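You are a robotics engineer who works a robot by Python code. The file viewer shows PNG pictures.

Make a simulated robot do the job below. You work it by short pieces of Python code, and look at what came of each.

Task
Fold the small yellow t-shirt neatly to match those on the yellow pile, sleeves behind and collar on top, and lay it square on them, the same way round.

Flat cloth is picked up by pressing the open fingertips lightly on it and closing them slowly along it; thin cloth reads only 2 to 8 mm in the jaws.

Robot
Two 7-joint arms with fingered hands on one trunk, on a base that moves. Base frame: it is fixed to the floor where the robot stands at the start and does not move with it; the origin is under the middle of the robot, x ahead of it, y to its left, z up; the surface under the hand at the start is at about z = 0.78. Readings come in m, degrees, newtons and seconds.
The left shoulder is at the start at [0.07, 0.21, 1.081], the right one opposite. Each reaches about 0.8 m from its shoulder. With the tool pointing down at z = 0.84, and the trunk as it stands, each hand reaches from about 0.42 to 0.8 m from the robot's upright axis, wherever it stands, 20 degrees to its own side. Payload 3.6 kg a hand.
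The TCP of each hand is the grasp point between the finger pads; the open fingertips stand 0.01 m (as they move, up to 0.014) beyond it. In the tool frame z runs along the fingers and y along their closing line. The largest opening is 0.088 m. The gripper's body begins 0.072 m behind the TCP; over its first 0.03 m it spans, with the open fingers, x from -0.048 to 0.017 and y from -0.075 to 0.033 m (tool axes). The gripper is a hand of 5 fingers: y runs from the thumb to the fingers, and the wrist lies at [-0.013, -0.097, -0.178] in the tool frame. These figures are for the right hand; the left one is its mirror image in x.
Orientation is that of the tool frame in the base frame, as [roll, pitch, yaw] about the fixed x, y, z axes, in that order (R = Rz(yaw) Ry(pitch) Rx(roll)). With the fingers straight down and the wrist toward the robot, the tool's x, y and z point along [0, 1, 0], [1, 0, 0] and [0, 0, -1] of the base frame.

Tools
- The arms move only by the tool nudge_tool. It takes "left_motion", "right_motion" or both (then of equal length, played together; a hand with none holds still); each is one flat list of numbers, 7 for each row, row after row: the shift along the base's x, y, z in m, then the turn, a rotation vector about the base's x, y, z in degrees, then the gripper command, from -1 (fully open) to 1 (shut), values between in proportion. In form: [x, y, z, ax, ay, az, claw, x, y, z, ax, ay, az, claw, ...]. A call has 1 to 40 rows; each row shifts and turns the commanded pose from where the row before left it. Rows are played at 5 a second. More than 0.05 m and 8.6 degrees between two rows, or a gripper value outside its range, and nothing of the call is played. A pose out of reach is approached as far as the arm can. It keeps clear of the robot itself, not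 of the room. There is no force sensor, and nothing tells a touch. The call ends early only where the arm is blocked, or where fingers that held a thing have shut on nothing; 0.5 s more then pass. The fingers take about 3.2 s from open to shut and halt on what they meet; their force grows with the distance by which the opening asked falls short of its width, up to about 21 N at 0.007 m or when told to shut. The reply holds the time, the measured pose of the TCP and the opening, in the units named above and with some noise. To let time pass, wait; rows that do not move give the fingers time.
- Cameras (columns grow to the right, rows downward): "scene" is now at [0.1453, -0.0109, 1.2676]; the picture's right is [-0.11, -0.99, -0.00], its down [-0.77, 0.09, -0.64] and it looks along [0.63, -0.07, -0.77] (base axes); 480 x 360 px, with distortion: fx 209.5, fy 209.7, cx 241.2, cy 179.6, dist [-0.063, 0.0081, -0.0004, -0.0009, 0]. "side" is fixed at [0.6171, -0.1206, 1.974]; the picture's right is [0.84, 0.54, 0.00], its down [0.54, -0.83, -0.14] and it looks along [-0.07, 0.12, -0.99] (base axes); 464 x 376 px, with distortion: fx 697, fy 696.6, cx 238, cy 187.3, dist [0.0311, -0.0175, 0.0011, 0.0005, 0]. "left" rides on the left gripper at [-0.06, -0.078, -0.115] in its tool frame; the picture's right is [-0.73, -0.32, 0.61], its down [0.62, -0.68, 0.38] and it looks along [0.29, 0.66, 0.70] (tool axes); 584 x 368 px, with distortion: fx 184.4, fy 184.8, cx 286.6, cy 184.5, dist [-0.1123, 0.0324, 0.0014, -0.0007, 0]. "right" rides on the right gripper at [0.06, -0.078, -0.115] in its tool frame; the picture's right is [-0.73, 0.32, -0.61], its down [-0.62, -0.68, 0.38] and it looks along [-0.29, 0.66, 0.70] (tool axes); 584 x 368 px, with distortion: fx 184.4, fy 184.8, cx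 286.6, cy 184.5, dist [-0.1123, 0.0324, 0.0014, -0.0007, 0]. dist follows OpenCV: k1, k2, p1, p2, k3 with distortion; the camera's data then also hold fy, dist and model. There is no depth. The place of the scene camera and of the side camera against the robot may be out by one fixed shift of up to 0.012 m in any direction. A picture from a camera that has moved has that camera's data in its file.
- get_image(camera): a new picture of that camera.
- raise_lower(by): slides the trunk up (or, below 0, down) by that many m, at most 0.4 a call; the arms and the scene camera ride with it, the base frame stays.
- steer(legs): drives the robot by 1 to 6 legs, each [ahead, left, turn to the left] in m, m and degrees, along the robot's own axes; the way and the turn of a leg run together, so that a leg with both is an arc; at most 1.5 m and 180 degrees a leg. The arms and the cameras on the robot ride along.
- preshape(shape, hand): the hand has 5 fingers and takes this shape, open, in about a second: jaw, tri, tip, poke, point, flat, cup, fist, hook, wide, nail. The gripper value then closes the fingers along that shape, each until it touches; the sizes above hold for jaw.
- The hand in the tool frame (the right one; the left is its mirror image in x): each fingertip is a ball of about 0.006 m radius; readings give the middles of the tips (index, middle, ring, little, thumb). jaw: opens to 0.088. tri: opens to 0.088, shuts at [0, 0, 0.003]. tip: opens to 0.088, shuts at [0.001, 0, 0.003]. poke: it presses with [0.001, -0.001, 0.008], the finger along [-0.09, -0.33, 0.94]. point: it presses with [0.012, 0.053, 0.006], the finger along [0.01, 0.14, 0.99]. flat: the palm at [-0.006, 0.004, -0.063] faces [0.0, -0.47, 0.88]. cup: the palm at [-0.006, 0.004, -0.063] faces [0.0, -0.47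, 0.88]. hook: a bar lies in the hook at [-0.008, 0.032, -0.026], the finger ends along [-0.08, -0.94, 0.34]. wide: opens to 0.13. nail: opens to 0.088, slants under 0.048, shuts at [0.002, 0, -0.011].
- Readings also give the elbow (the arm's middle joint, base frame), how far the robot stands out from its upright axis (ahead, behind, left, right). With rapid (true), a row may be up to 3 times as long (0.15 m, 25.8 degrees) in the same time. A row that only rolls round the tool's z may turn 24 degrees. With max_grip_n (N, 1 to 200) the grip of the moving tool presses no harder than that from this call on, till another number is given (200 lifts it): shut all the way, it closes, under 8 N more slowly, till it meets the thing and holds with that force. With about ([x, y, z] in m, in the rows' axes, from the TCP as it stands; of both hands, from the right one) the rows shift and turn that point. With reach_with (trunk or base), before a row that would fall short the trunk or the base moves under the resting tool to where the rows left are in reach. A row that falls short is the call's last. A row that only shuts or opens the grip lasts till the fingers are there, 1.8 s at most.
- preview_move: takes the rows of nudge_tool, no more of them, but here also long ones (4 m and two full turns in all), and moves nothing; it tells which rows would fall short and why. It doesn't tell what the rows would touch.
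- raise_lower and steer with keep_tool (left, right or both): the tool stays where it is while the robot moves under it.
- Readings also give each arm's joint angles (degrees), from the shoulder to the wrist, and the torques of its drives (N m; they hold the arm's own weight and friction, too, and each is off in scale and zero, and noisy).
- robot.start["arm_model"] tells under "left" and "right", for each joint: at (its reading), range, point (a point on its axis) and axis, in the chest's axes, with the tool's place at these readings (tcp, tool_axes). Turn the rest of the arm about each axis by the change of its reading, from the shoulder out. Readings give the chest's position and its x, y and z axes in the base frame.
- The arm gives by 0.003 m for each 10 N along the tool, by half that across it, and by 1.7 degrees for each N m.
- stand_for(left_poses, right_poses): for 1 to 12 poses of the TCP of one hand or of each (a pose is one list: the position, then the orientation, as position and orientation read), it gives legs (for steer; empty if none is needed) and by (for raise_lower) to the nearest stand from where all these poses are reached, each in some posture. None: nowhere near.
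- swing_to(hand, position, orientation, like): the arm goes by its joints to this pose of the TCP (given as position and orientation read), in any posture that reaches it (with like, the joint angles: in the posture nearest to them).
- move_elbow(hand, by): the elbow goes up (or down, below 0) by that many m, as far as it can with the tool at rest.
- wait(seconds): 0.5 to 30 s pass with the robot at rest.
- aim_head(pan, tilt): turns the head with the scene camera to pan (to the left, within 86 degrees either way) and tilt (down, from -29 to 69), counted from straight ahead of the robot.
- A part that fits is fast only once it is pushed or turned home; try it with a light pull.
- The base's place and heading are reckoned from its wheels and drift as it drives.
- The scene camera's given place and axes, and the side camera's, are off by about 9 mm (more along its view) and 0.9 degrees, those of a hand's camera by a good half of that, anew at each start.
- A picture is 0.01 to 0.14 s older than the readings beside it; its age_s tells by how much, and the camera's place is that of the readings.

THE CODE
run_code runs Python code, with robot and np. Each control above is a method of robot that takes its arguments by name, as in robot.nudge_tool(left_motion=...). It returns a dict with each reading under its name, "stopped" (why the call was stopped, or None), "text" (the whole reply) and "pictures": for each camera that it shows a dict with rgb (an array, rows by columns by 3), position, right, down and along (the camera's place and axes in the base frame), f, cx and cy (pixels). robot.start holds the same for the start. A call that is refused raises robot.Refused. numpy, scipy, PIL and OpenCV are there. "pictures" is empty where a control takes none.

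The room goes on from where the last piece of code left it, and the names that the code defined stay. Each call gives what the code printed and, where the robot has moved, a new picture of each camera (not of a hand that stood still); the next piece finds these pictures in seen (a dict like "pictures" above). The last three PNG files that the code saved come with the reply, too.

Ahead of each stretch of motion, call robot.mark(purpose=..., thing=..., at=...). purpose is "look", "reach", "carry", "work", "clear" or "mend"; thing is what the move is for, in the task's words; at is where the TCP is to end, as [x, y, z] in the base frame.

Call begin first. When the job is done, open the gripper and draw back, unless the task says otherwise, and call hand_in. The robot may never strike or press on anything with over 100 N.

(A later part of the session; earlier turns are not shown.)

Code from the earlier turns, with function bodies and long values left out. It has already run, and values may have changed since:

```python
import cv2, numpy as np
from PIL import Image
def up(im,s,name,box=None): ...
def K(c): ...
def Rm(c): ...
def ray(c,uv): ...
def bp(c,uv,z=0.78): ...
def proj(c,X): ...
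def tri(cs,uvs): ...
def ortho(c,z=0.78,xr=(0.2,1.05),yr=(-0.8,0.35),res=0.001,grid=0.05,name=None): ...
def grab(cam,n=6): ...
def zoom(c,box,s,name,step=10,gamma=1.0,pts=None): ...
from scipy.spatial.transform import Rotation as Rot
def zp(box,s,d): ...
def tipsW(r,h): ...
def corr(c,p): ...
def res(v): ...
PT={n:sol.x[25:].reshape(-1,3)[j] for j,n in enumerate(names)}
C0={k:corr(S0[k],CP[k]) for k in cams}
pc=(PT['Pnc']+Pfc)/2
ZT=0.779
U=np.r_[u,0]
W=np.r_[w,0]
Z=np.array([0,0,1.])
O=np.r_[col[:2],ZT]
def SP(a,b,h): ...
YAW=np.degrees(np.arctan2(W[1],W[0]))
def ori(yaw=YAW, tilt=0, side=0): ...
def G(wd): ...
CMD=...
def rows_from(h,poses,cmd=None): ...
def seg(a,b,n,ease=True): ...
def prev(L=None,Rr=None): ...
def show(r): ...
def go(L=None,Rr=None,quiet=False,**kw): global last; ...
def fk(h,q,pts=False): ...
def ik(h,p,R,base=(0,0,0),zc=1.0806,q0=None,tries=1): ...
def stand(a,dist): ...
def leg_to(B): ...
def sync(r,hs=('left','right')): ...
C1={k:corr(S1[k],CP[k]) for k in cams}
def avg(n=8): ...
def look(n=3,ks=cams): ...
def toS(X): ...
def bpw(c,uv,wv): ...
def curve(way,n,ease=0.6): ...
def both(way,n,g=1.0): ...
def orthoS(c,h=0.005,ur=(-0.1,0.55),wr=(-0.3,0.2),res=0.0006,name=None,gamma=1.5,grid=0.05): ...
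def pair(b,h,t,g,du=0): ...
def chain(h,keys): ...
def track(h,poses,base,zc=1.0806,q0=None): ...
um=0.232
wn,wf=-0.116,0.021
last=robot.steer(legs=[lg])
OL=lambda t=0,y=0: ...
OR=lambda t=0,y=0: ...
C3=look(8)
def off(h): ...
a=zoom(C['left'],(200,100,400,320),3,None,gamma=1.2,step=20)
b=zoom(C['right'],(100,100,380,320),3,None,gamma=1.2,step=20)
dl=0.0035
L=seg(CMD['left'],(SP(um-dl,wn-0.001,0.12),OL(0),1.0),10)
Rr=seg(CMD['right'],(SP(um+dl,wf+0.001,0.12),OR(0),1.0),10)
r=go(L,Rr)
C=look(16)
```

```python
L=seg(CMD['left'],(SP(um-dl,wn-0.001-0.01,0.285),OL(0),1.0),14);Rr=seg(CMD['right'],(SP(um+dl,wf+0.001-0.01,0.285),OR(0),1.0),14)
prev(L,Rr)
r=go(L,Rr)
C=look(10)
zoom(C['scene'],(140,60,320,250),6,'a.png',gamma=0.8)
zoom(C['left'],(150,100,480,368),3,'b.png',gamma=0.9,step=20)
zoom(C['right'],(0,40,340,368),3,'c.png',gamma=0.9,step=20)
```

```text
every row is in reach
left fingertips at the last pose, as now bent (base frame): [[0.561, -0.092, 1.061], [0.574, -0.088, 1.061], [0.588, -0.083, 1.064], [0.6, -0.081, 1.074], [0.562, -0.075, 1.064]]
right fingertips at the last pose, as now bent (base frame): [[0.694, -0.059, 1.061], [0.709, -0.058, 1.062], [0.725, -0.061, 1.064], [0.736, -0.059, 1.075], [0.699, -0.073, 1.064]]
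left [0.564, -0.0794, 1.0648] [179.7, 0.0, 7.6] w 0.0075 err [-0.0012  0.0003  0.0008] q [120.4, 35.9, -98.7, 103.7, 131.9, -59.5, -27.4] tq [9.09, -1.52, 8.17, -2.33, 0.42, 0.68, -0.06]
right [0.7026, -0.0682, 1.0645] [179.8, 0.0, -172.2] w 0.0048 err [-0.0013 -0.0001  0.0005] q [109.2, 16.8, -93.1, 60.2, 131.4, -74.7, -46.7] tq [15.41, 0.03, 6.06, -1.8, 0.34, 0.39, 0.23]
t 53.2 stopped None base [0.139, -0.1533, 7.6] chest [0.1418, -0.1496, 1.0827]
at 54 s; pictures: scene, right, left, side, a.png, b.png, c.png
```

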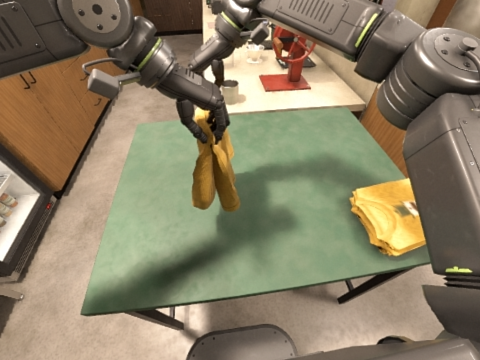

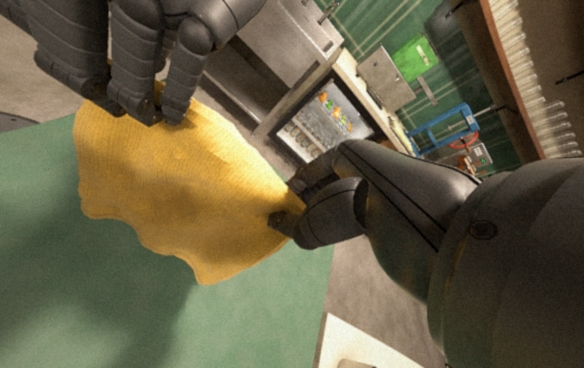

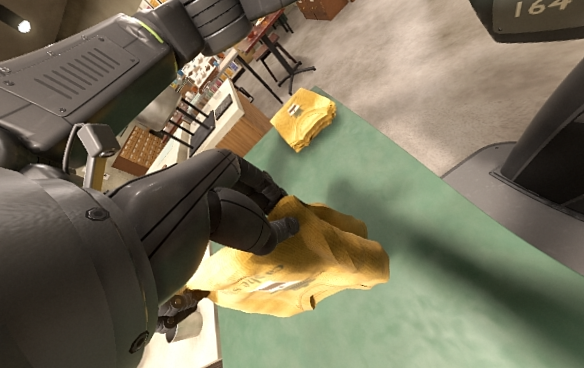

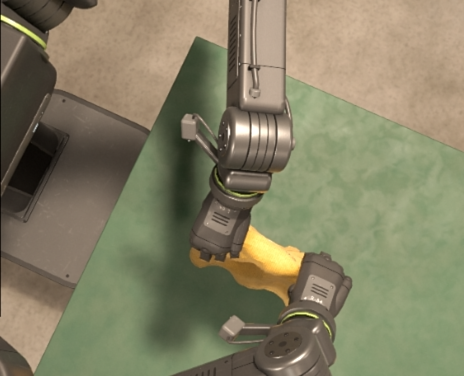

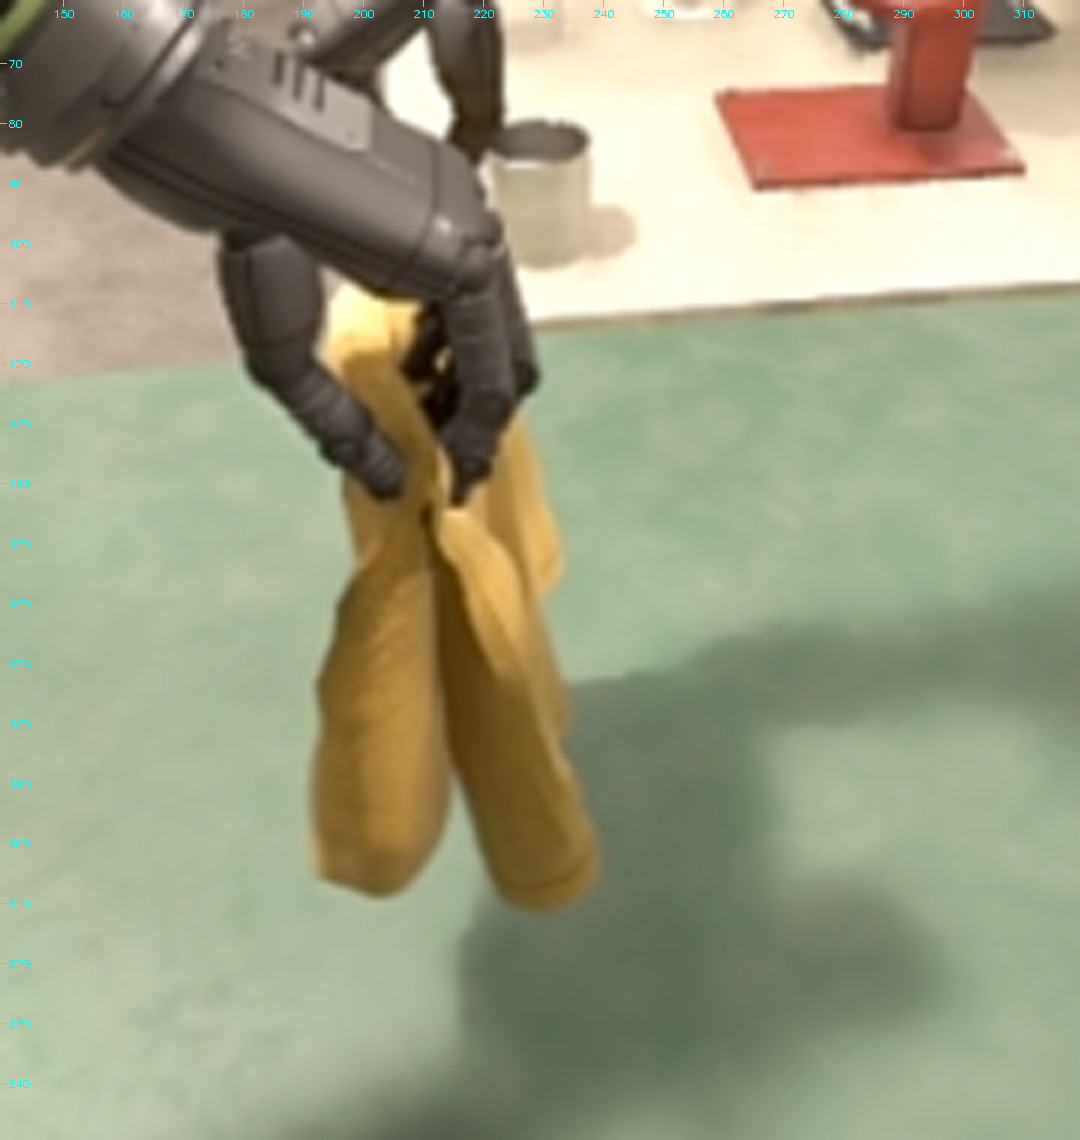

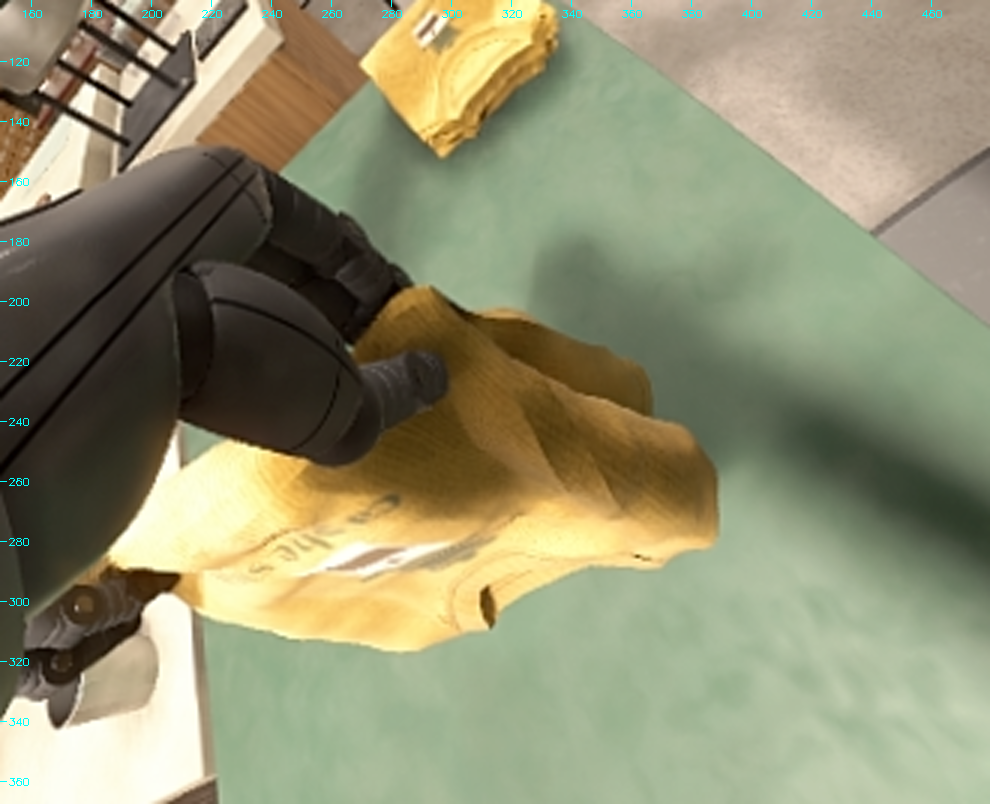

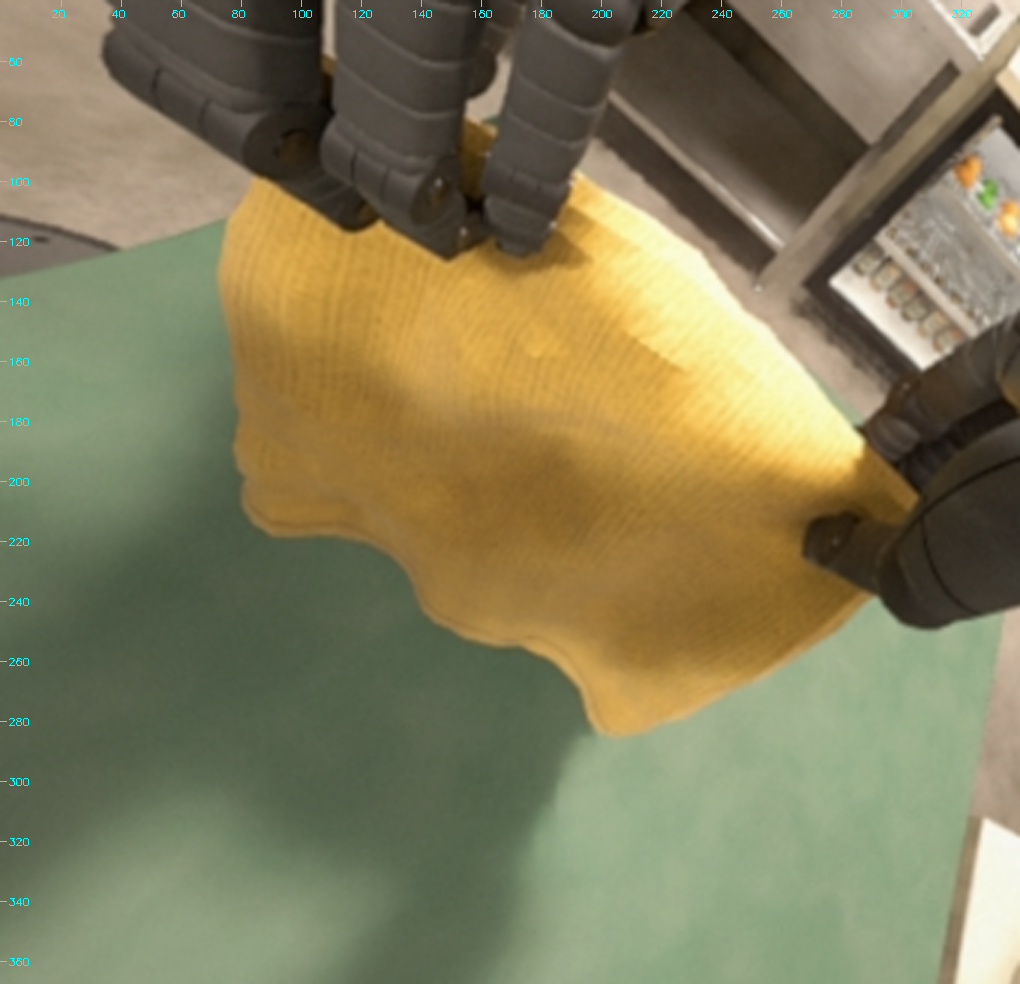

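```python
# hanging ends
print('hem near', [bpw(C['scene'],[(229,210.5)],wv)[0].round(3) for wv in(-0.15,-0.14,-0.13)])
print('shoulder near', [bpw(C['scene'],[(202,208.5)],wv)[0].round(3) for wv in(-0.15,-0.14,-0.13)])
x,e=tri([C['scene'],C['right']],[(232,210.5),(88,216)]);print('hem near',toS(x),e)
x,e=tri([C['scene'],C['right']],[(232.5,157),(202,284)]);print('hem far',toS(x),e)
x,e=tri([C['scene'],C['left']],[(192.5,204),(388,280)]);print('shoulder near',toS(x),e)
PA=14.3
PW=np.array([np.cos(np.radians(PA)),np.sin(np.radians(PA)),0]);PU=np.array([PW[1],-PW[0],0]);PO=np.r_[pc,ZT]
def PP(a,b,h): return PO+a*PU+b*PW+h*Z
def toP(X):
    X=np.array(X,float).reshape(-1,3)-PO;return np.c_[X@PU,X@PW,X[:,2]]
def orthoP(c,h=0.053,ur=(-0.06,0.29),wr=(-0.14,0.14),res=0.0006,name=None,gamma=1.5,grid=0.05):
    global O,U,W
    sv=(O,U,W);O,U,W=PO,PU,PW
    try: return orthoS(c,h,ur,wr,res,name,gamma,grid)
    finally: O,U,W=sv
Image.fromarray(np.vstack([np.hstack([orthoP(C0['scene']),orthoP(C1['scene'])]),np.hstack([orthoP(C3['scene']),orthoP(C['left'])])])).save('a.png')
for ub,dist in((0.0,0.5),(0.05,0.5),(0.0,0.47),(0.1,0.5)):
    p=PP(ub,-dist,0);B=(p[0],p[1],PA);print(ub,dist,np.round(B,3))
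    for h,sg,b in(('left',-1,-0.07),('right',1,0.068)):
        ps=[(PP(a,b,hh),ori(PA+sg*90,tilt=sg*t)) for a,hh,t in((-0.02,0.27,0),(0.03,0.24,10),(0.12,0.15,25),(0.2,0.08,28))]
        print('  ',h,[(np.round(q).astype(int).tolist(),round(e),round(m)) for q,e,m in track(h,ps,B,1.083)])
```

```text
hem near [array([ 0.254, -0.15 ,  0.086]), array([ 0.254, -0.14 ,  0.069]), array([ 0.254, -0.13 ,  0.053])]
shoulder near [array([ 0.194, -0.15 ,  0.107]), array([ 0.191, -0.14 ,  0.091]), array([ 0.189, -0.13 ,  0.076])]
hem near [[ 0.26929448 -0.14259697  0.07007629]] [array([3.2, 0.1]), array([ 6.7, -4.3])]
hem far [[0.27962198 0.03357661 0.08145091]] [array([-0.1, -0. ]), array([-0.2,  0.2])]
shoulder near [[ 0.17293653 -0.14080564  0.11467371]] [array([-0.3,  0.2]), array([-0.5, -0.3])]
Traceback (most recent call last):
  File "code31", line 18, in <module>
    Image.fromarray(np.vstack([np.hstack([orthoP(C0['scene']),orthoP(C1['scene'])]),np.hstack([orthoP(C3['scene']),orthoP(C['left'])])])).save('a.png')
                                          ~~~~~~^^^^^^^^^^^^^
  File "code31", line 16, in orthoP
    try: return orthoS(c,h,ur,wr,res,name,gamma,grid)
                ~~~~~~^^^^^^^^^^^^^^^^^^^^^^^^^^^^^^^
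  File "code20", line 5, in orthoS
    X=O+Ug.reshape(-1,1)*U+Wg.reshape(-1,1)*W+h*Z
      ~^~~~~~~~~~~~~~~~~~~
ValueError: operands could not be broadcast together with shapes (4,) (272728,3)
at 54 s; pictures: none, as the robot has not moved
```

```python
PO=np.r_[pc[:2],ZT];print(O,U,W,PO)
Image.fromarray(np.vstack([np.hstack([orthoP(C0['scene']),orthoP(C1['scene'])]),np.hstack([orthoP(C3['scene']),orthoP(C['left'])])])).save('a.png')
for ub,dist in((0.0,0.5),(0.05,0.5),(0.0,0.47),(0.1,0.5)):
    p=PP(ub,-dist,0);B=(p[0],p[1],PA);print(ub,dist,np.round(B,3))
    for h,sg,b in(('left',-1,-0.07),('right',1,0.068)):
        ps=[(PP(a,b,hh),ori(PA+sg*90,tilt=sg*t)) for a,hh,t in((-0.02,0.27,0),(0.03,0.24,10),(0.12,0.15,25),(0.2,0.08,28))]
        print('  ',h,[(np.round(q).astype(int).tolist(),round(e),round(m)) for q,e,m in track(h,ps,B,1.083)])
```

```text
[0.66062254 0.16372468 0.779     ] [ 0.13338503 -0.99106429  0.        ] [0.99106429 0.13338503 0.        ] [ 0.53774019 -0.44591528  0.779     ]
0.0 0.5 [ 0.053 -0.569 14.3  ]
   left [([122, 36, -105, 105, 134, -56, -31], 0, 25), ([124, 22, -109, 99, 132, -56, -24], 0, 25), ([117, -5, -114, 81, 126, -59, -17], 0, 18), ([102, -22, -112, 57, 117, -66, -17], 0, 1)]
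   right [([114, 14, -106, 60, 143, -68, -51], 0, 13), ([106, 28, -99, 71, 141, -63, -57], 0, 18), ([81, 43, -82, 73, 142, -65, -75], 0, 16), ([71, 46, -77, 60, 145, -74, -91], 0, 7)]
0.05 0.5 [ 0.066 -0.618 14.3  ]
   left [([128, 43, -112, 107, 140, -57, -39], 0, 24), ([128, 29, -114, 104, 134, -56, -30], 0, 25), ([120, 3, -118, 91, 127, -56, -18], 0, 25), ([105, -12, -113, 72, 115, -62, -13], 0, 11)]
   right [([112, 6, -105, 53, 142, -68, -49], 0, 13), ([105, 21, -99, 68, 141, -60, -53], 0, 21), ([82, 38, -83, 74, 140, -59, -71], 0, 22), ([70, 43, -77, 66, 143, -68, -87], 0, 13)]
0.0 0.47 [ 0.082 -0.562 14.3  ]
   left [([121, 39, -100, 112, 130, -56, -24], 0, 25), ([123, 24, -105, 106, 127, -56, -17], 0, 25), ([118, -4, -112, 88, 123, -58, -10], 0, 19), ([103, -21, -110, 66, 114, -64, -9], 0, 2)]
   right [([116, 19, -107, 72, 142, -64, -46], 0, 17), ([107, 33, -100, 81, 140, -59, -52], 0, 22), ([80, 48, -82, 83, 141, -61, -72], 0, 20), ([68, 52, -75, 72, 144, -70, -88], 0, 11)]
0.1 0.5 [ 0.078 -0.666 14.3  ]
   left [([132, 50, -117, 108, 142, -61, -45], 0, 20), ([133, 36, -121, 107, 139, -56, -38], 0, 25), ([123, 11, -120, 99, 126, -55, -20], 0, 26), ([108, -4, -115, 84, 114, -58, -12], 0, 19)]
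   right [([111, -4, -103, 42, 142, -70, -49], 0, 11), ([105, 14, -99, 63, 140, -59, -51], 0, 22), ([83, 33, -85, 74, 139, -54, -68], 0, 25), ([71, 39, -78, 69, 141, -62, -83], 0, 19)]
at 54 s; pictures: a.png
```

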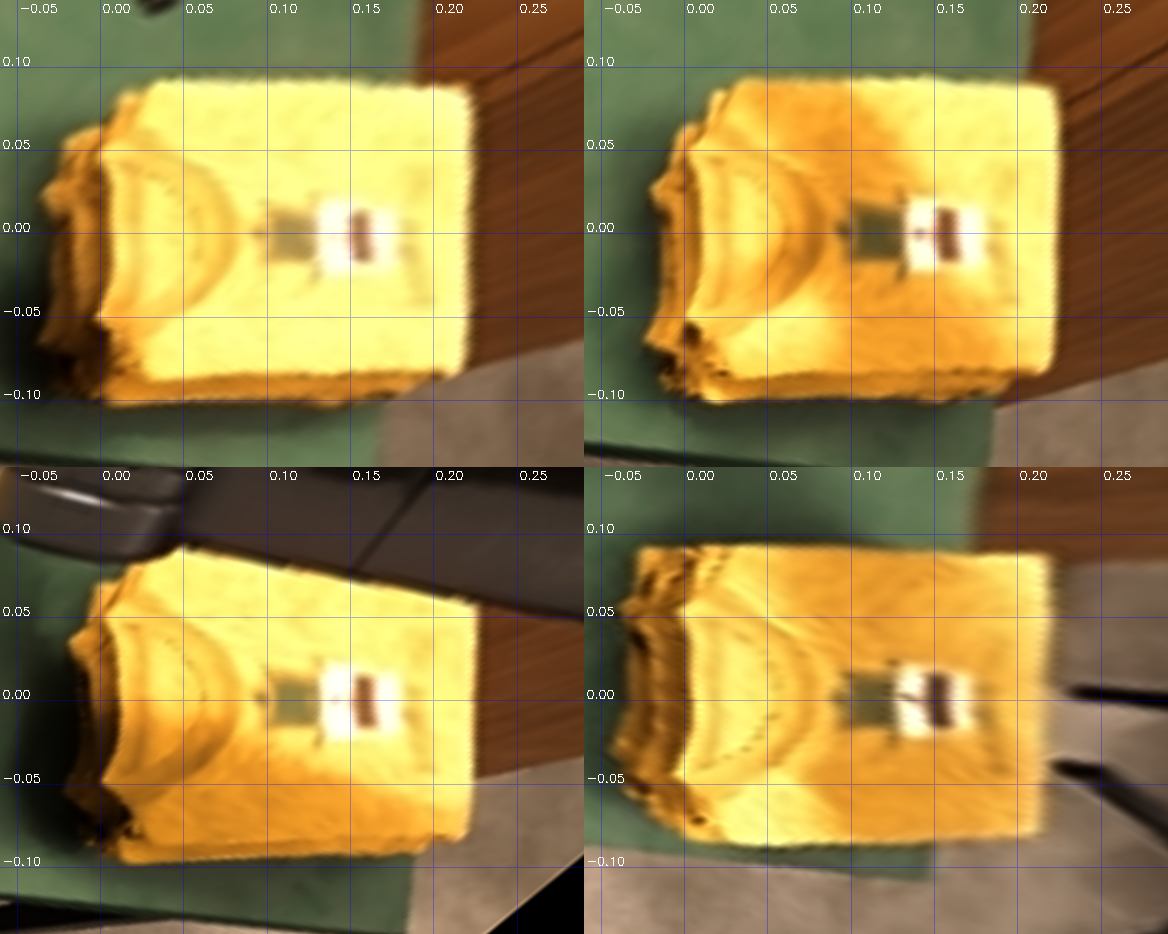

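```python
robot.mark(purpose='carry',thing='small yellow t-shirt',at=PP(0.2,0.071,0.08).round(3).tolist())
last=robot.steer(legs=[[0.012,-0.115,0]],keep_tool='both');show(last)
if not last['stopped']:
    sync(last)
    x,y,hd=last['robot x, y, heading']
    mid=(CMD['left'][0]+CMD['right'][0])/2
    rel=Rot.from_euler('z',-hd,degrees=True).apply(mid-np.array([x,y,0]))
    hd2=hd+(14.0-YAW)
    tgt=PP(-0.045,0.003,0)-Rot.from_euler('z',hd2,degrees=True).apply(rel)
    B3=(tgt[0],tgt[1],hd2);lg=leg_to(B3);print(rel,B3,lg,toP(tgt))
    last=robot.steer(legs=[lg]);sync(last);show(last)
    print(toP(last['left_position']),toP(last['right_position']))
```

```text
left [0.5656, -0.0805, 1.0645] [179.7, 0.0, 7.5] w 0.0075 err [ 0.0004 -0.0008  0.0005] q [119.7, 54.9, -97.1, 109.5, 133.2, -69.7, -36.4] tq [7.67, -2.71, 8.32, -2.03, 0.5, 0.58, -0.06]
right [0.7044, -0.0694, 1.0647] [179.8, 0.0, -172.3] w 0.0048 err [ 0.0005 -0.0013  0.0007] q [108.9, -1.3, -92.3, 46.6, 130.1, -72.5, -42.5] tq [14.57, 1.53, 5.17, -1.7, 0.32, 0.5, 0.2]
t 57.5 stopped None base [0.1633, -0.2709, 7.4] chest [0.1698, -0.2621, 1.0833]
[0.49300878 0.13356508 1.0646    ] (np.float64(0.08233295912089733), np.float64(-0.6483682154663861), np.float64(13.734755479174671)) [-0.1488941859915183, -0.3563991441556216, 6.334755479174672] [[ 0.08369494 -0.49130244 -1.0646    ]]
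left [0.4677, -0.4192, 1.0644] [179.6, 0.0, 13.7] w 0.0075 err [0. 0. 0.] q [119.7, 54.9, -97.1, 109.5, 133.2, -69.7, -36.5] tq [7.92, -2.69, 8.57, -1.46, 0.49, 0.68, -0.02]
right [0.6044, -0.3932, 1.0645] [179.8, 0.0, -166.1] w 0.0048 err [0. 0. 0.] q [108.9, -1.4, -92.3, 46.6, 130.1, -72.5, -42.5] tq [15.09, 2.4, 5.05, -1.26, 0.33, 0.57, 0.23]
t 60.7 stopped None base [0.0907, -0.6425, 13.9] chest [0.0937, -0.6423, 1.0833]
[[-0.04318738 -0.06127139  0.2854    ]] [[-0.03461703  0.07761503  0.2855    ]]
at 61 s; pictures: scene, right, left, side
```

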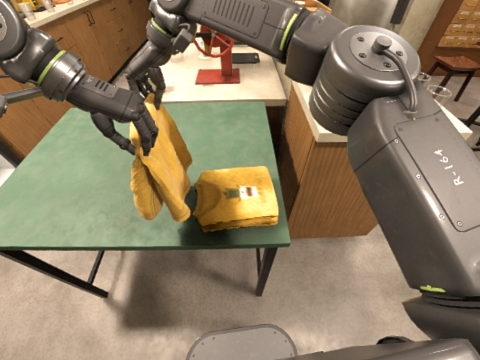

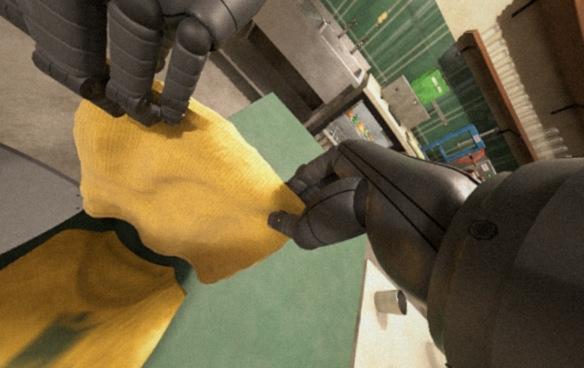

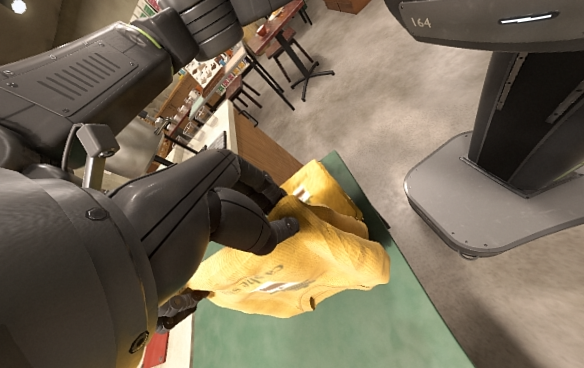

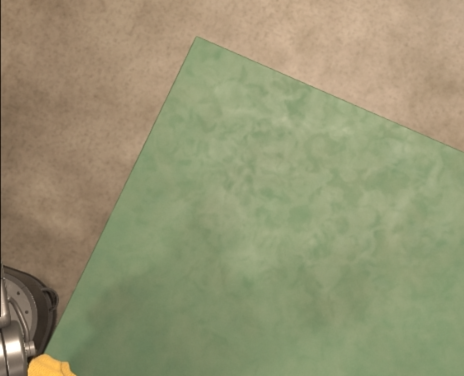

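```python
C4=look(12,['scene','left','right']);R4=last
Image.fromarray(np.hstack([orthoP(C4['scene'],gamma=1.0),orthoP(C4['right'],gamma=0.8),])).save('a.png')
zoom(C4['scene'],(115,110,300,250),7,'b.png',gamma=0.9)
zoom(C4['right'],(0,140,260,368),5,'c.png',gamma=0.7,step=20)
print('TNR',toP(PT['TNR']),toP(bp(C4['scene'],[(290,242.5)],ZT)))
```

```text
TNR [[ 2.41201564e-01 -1.37935190e-01  1.53457715e-05]] [[ 0.24410772 -0.13685978  0.        ]]
at 62 s; pictures: a.png, b.png, c.png
```

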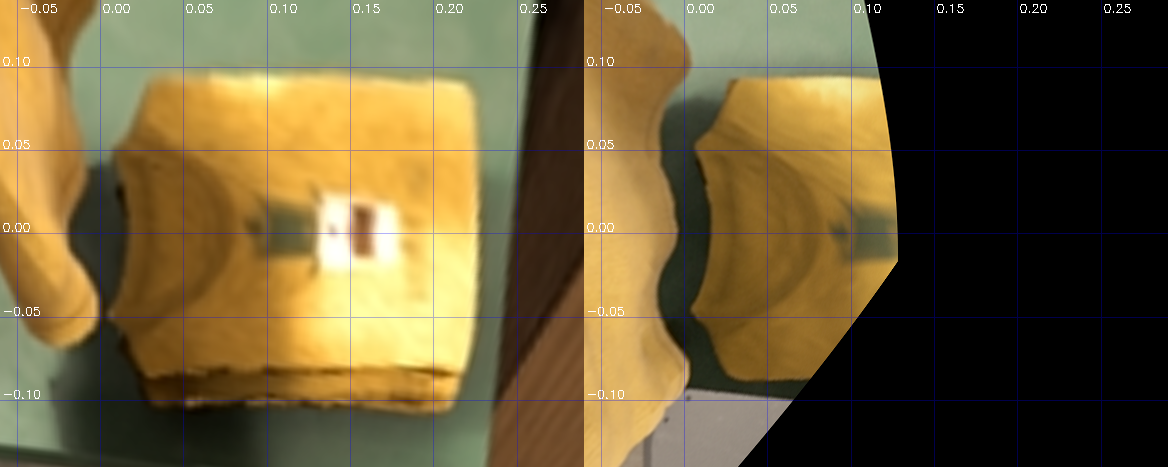

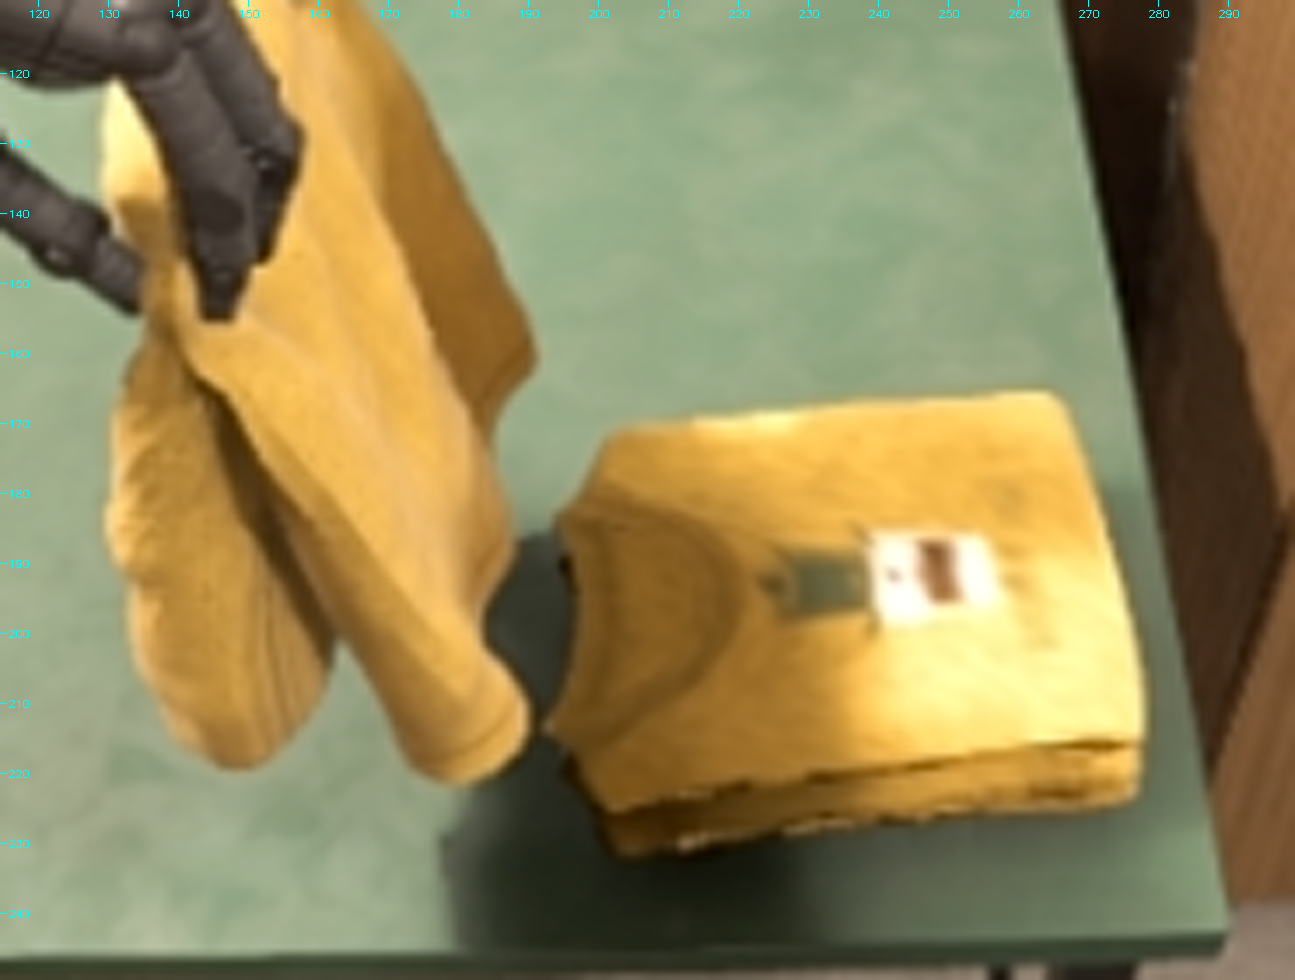

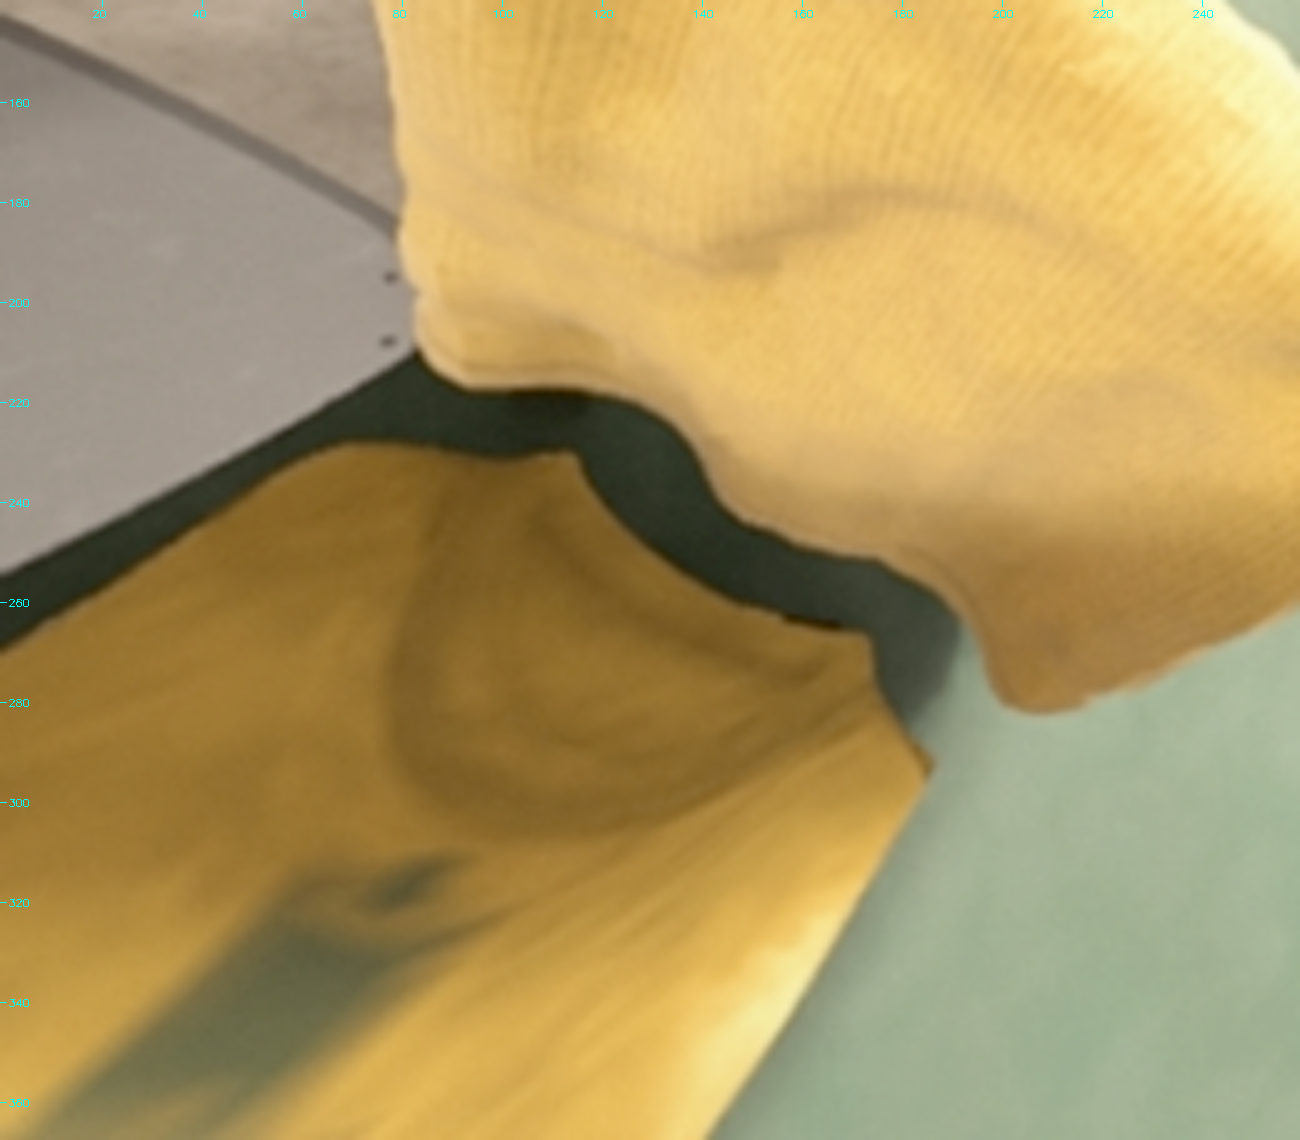

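```python
for a,b in(((190,211),(98,217.5)),((191,160),(203,282)),((188,187),(160,249)),((183.5,199),(130,222)),((192.3,213.3),(115,230)),((193.8,183.6),(173.5,266)),((226+6,193.5),(60,335))):
    x,e=tri([C4['scene'],C4['right']],[a,b]);print(toP(x).round(3),e)
x,e=tri([C4['scene'],C4['left']],[(148,219),(383,245)]);print('shoulder',toP(x).round(3),e)
print(last['left_fingertips'],last['right_fingertips'])
print(toP(tipsW(last,'left')).round(4),toP(tipsW(last,'right')).round(4))
```

```text
[[ 0.005 -0.063  0.088]] [array([-0.4,  0.1]), array([-0.6,  0.7])]
[[0.009 0.095 0.102]] [array([ 0.2, -0. ]), array([ 0.2, -0.4])]
[[-0.003  0.021  0.075]] [array([ 0.1, -0. ]), array([ 0.1, -0.1])]
[[-0.009 -0.031  0.095]] [array([-0.1,  0. ]), array([-0.1,  0.1])]
[[ 0.003 -0.046  0.049]] [array([-0.3,  0. ]), array([-0.4,  0.5])]
[[0.005 0.054 0.047]] [array([-0.4,  0.1]), array([-0.4,  0.7])]
[[ 0.11  -0.001  0.053]] [array([-0.5,  0.2]), array([-1.7,  2. ])]
shoulder [[-0.067 -0.101  0.139]] [array([ 1.2, -1.6]), array([3.2, 0.4])]
[[-0.0043, 0.013, 0.0029], [0.0087, 0.0102, 0.0032], [0.024, 0.0072, -0.0001], [0.0363, 0.0075, -0.0104], [-0.0011, -0.0044, 0.0002]] [[0.0066, 0.0102, 0.0044], [-0.0088, 0.0095, 0.0031], [-0.0246, 0.0041, 0.0004], [-0.0352, 0.005, -0.0097], [0.0038, -0.0039, 0.0004]]
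[[-0.0302 -0.0657  0.2826]
 [-0.0329 -0.0527  0.2823]
 [-0.0357 -0.0373  0.2856]
 [-0.0354 -0.0251  0.2959]
 [-0.0476 -0.0623  0.2852]] [[-0.0449  0.0711  0.2811]
 [-0.0441  0.0865  0.2824]
 [-0.0385  0.1022  0.2851]
 [-0.0393  0.1128  0.2952]
 [-0.0307  0.0738  0.2851]]
at 62 s; pictures: none, as the robot has not moved
```

```python
wl,wr_=-0.067,0.072
def pp(a,h,t,g=1.0,gl=None):
    return (PP(a-0.0035,wl,h),ori(PA-90,tilt=-t),g if gl is None else gl),(PP(a+0.0035,wr_,h),ori(PA+90,tilt=t),g)
def ppath(way,n,ease=0.6):
    c=[pp(*x) for x in curve(way,n,ease)];return [x[0] for x in c],[x[1] for x in c]
robot.mark(purpose='carry',thing='small yellow t-shirt',at=PP(0.205,wr_,0.078).round(3).tolist())
L,Rr=ppath([(-0.039,0.285,0),(-0.035,0.262,1),(-0.018,0.248,3),(0.02,0.239,8),(0.08,0.198,16)],16)
# blend the 6 mm sideways correction into the first rows
for T,h in((L,'left'),(Rr,'right')):
    d=((CMD[h][0]-T[0][0])@PW)*PW
    for i in range(3): T[i]=(T[i][0]+d*(1-(i+1)/4),T[i][1],T[i][2])
L2,R2b=ppath([(0.08,0.198,16),(0.135,0.148,23),(0.178,0.102,28),(0.2,0.08,28)],10)
p=prev(L+L2,Rr+R2b)
if 'every row' in p['text']:
    r=go(L,Rr)
    C=look(8,['scene','left','right'])
    zoom(C['scene'],(130,110,300,250),7,'b.png',gamma=0.9)
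    zoom(C['right'],(0,60,340,368),3,'c.png',gamma=0.7,step=20)
    zoom(C['left'],(150,100,480,368),3,'a.png',gamma=0.9,step=20)
```

```text
every row is in reach
left fingertips at the last pose, as now bent (base frame): [[0.52, -0.665, 0.85], [0.532, -0.659, 0.852], [0.546, -0.654, 0.856], [0.559, -0.656, 0.865], [0.519, -0.651, 0.861]]
right fingertips at the last pose, as now bent (base frame): [[0.648, -0.618, 0.861], [0.662, -0.615, 0.861], [0.679, -0.617, 0.86], [0.691, -0.619, 0.87], [0.654, -0.631, 0.856]]
left [0.4918, -0.5386, 0.9771] [-164.2, -0.1, 14.4] w 0.0071 err [ 0.0001 -0.002   0.0001] q [118.2, 27.3, -105.7, 108.4, 118.6, -60.2, -15.6] tq [8.76, -0.75, 8.23, -2.06, 0.2, 0.54, -0.09]
right [0.628, -0.5113, 0.9767] [164.0, -0.1, -165.7] w 0.0048 err [-0.0001 -0.0023 -0.0003] q [93.3, 30.0, -87.9, 78.3, 131.8, -56.8, -53.0] tq [14.13, 0.45, 7.39, -0.26, 0.46, 0.62, 0.16]
t 65.9 stopped None base [0.0907, -0.6425, 13.9] chest [0.0941, -0.6441, 1.0834]
at 66 s; pictures: scene, right, left, side, b.png, c.png, a.png
```

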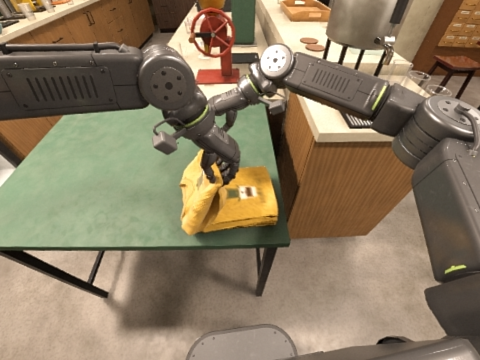

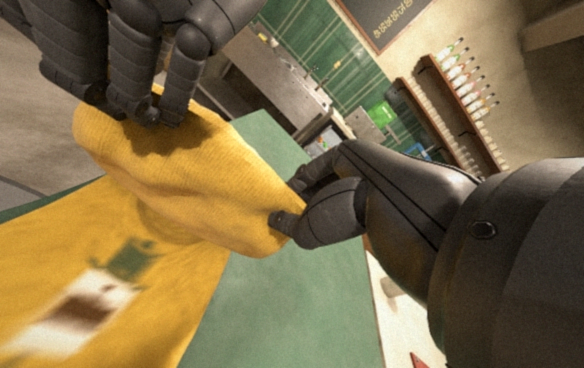

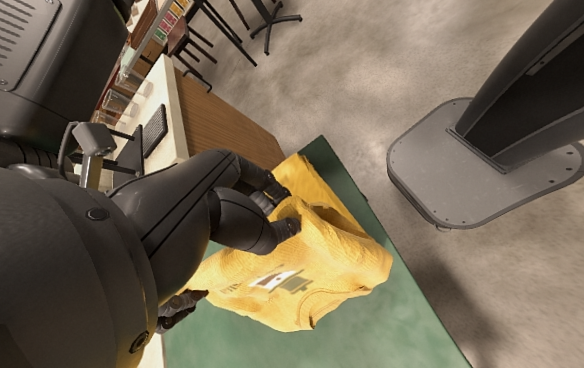

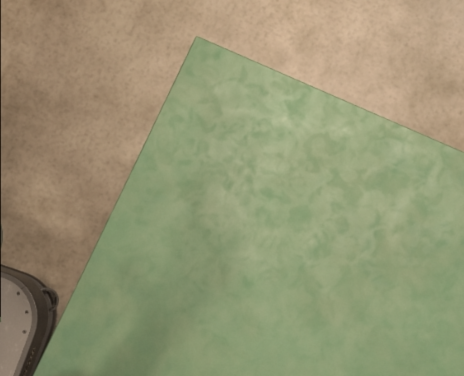

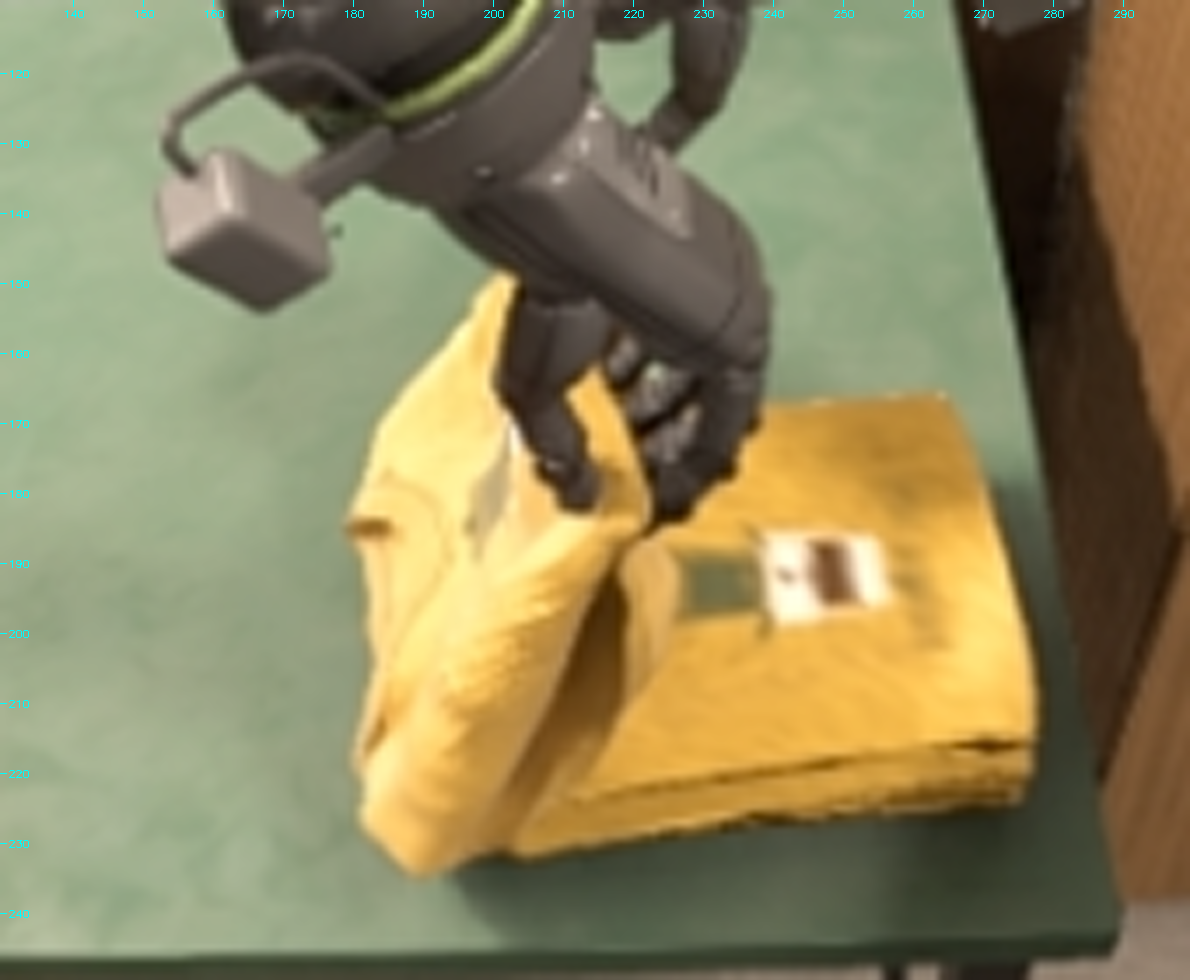

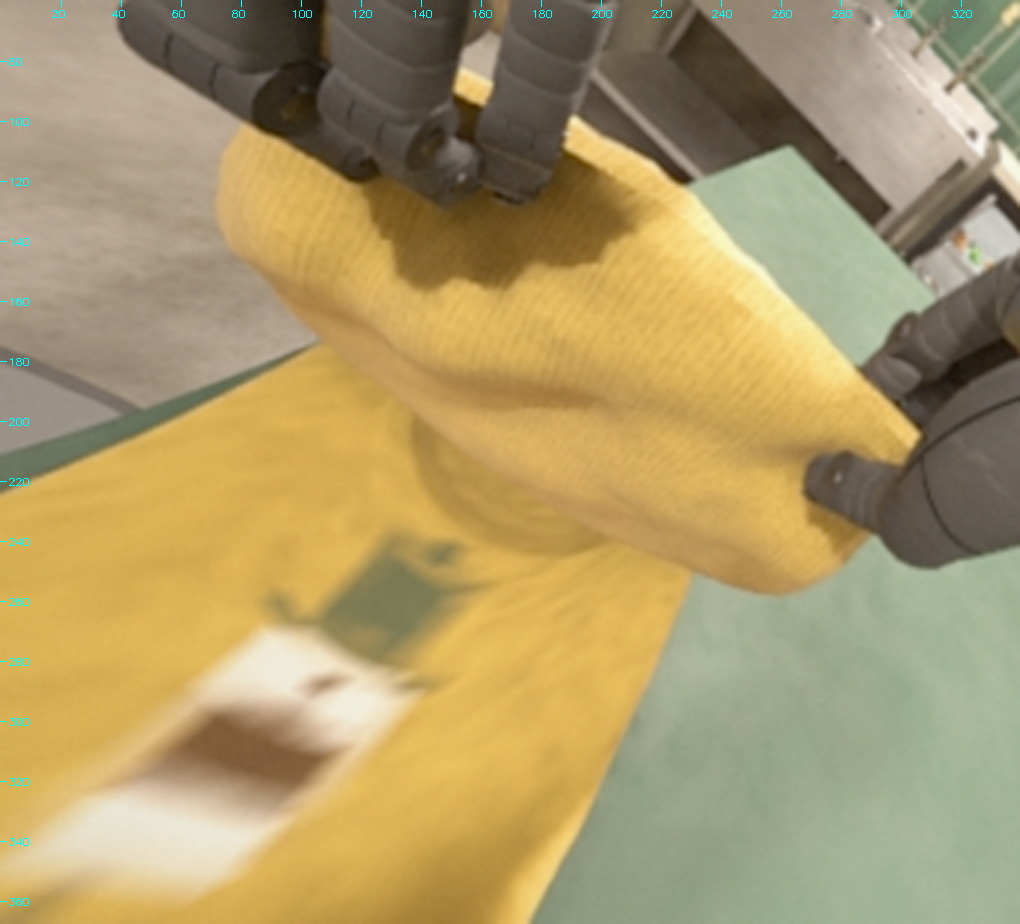

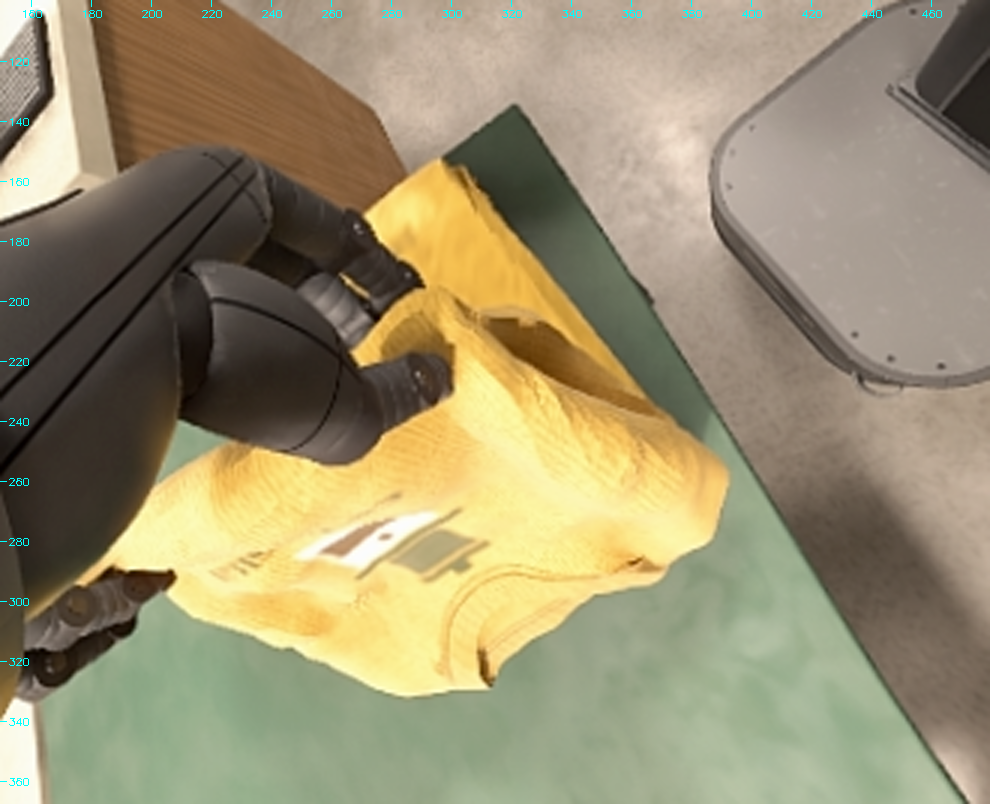

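```python
show(last)
print(toP(CMD['left'][0]).round(4),toP(CMD['right'][0]).round(4))
C=look(8,['scene','left','right'])
for h in('left','right'):
    R=Rot.from_euler('xyz',last[h+'_orientation'],degrees=True)
    print(h,'cam now',np.round(robot.get_image(camera=h)['pictures'][h]['position'],4),'expected',np.round(np.array(last[h+'_position'])+R.apply([-0.06 if h=='left' else 0.06,-0.078,-0.115]),4))
x,e=tri([C['scene'],C['left']],[(178.8,184),(313.5,328)]);print('far collar tip',toP(x).round(3),e)
x,e=tri([C['scene'],C['left']],[(180,218),(370,292)]);print('near collar tip',toP(x).round(3),e)
zoom(C['scene'],(130,110,300,250),7,'b.png',gamma=0.9)
```

```text
left [0.4918, -0.5386, 0.9771] [-164.2, -0.1, 14.4] w 0.0071 err [ 0.0001 -0.002   0.0001] q [118.2, 27.3, -105.7, 108.4, 118.6, -60.2, -15.6] tq [8.76, -0.75, 8.23, -2.06, 0.2, 0.54, -0.09]
right [0.628, -0.5113, 0.9767] [164.0, -0.1, -165.7] w 0.0048 err [-0.0001 -0.0023 -0.0003] q [93.3, 30.0, -87.9, 78.3, 131.8, -56.8, -53.0] tq [14.13, 0.45, 7.39, -0.26, 0.46, 0.62, 0.16]
t 65.9 stopped None base [0.0907, -0.6425, 13.9] chest [0.0941, -0.6441, 1.0834]
[[ 0.0765 -0.067   0.198 ]] [[0.0835 0.072  0.198 ]]
left cam now [ 0.4228 -0.5104  1.108 ] expected [ 0.4226 -0.5112  1.1089]
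right cam now [ 0.5953 -0.6297  1.066 ] expected [ 0.5964 -0.6295  1.0658]
far collar tip [[-0.031  0.046  0.062]] [array([ 0.2, -0. ]), array([0.3, 0.4])]
near collar tip [[-0.028 -0.047  0.035]] [array([ 0.4, -0. ]), array([0.5, 0.6])]
at 66 s; pictures: b.png
```

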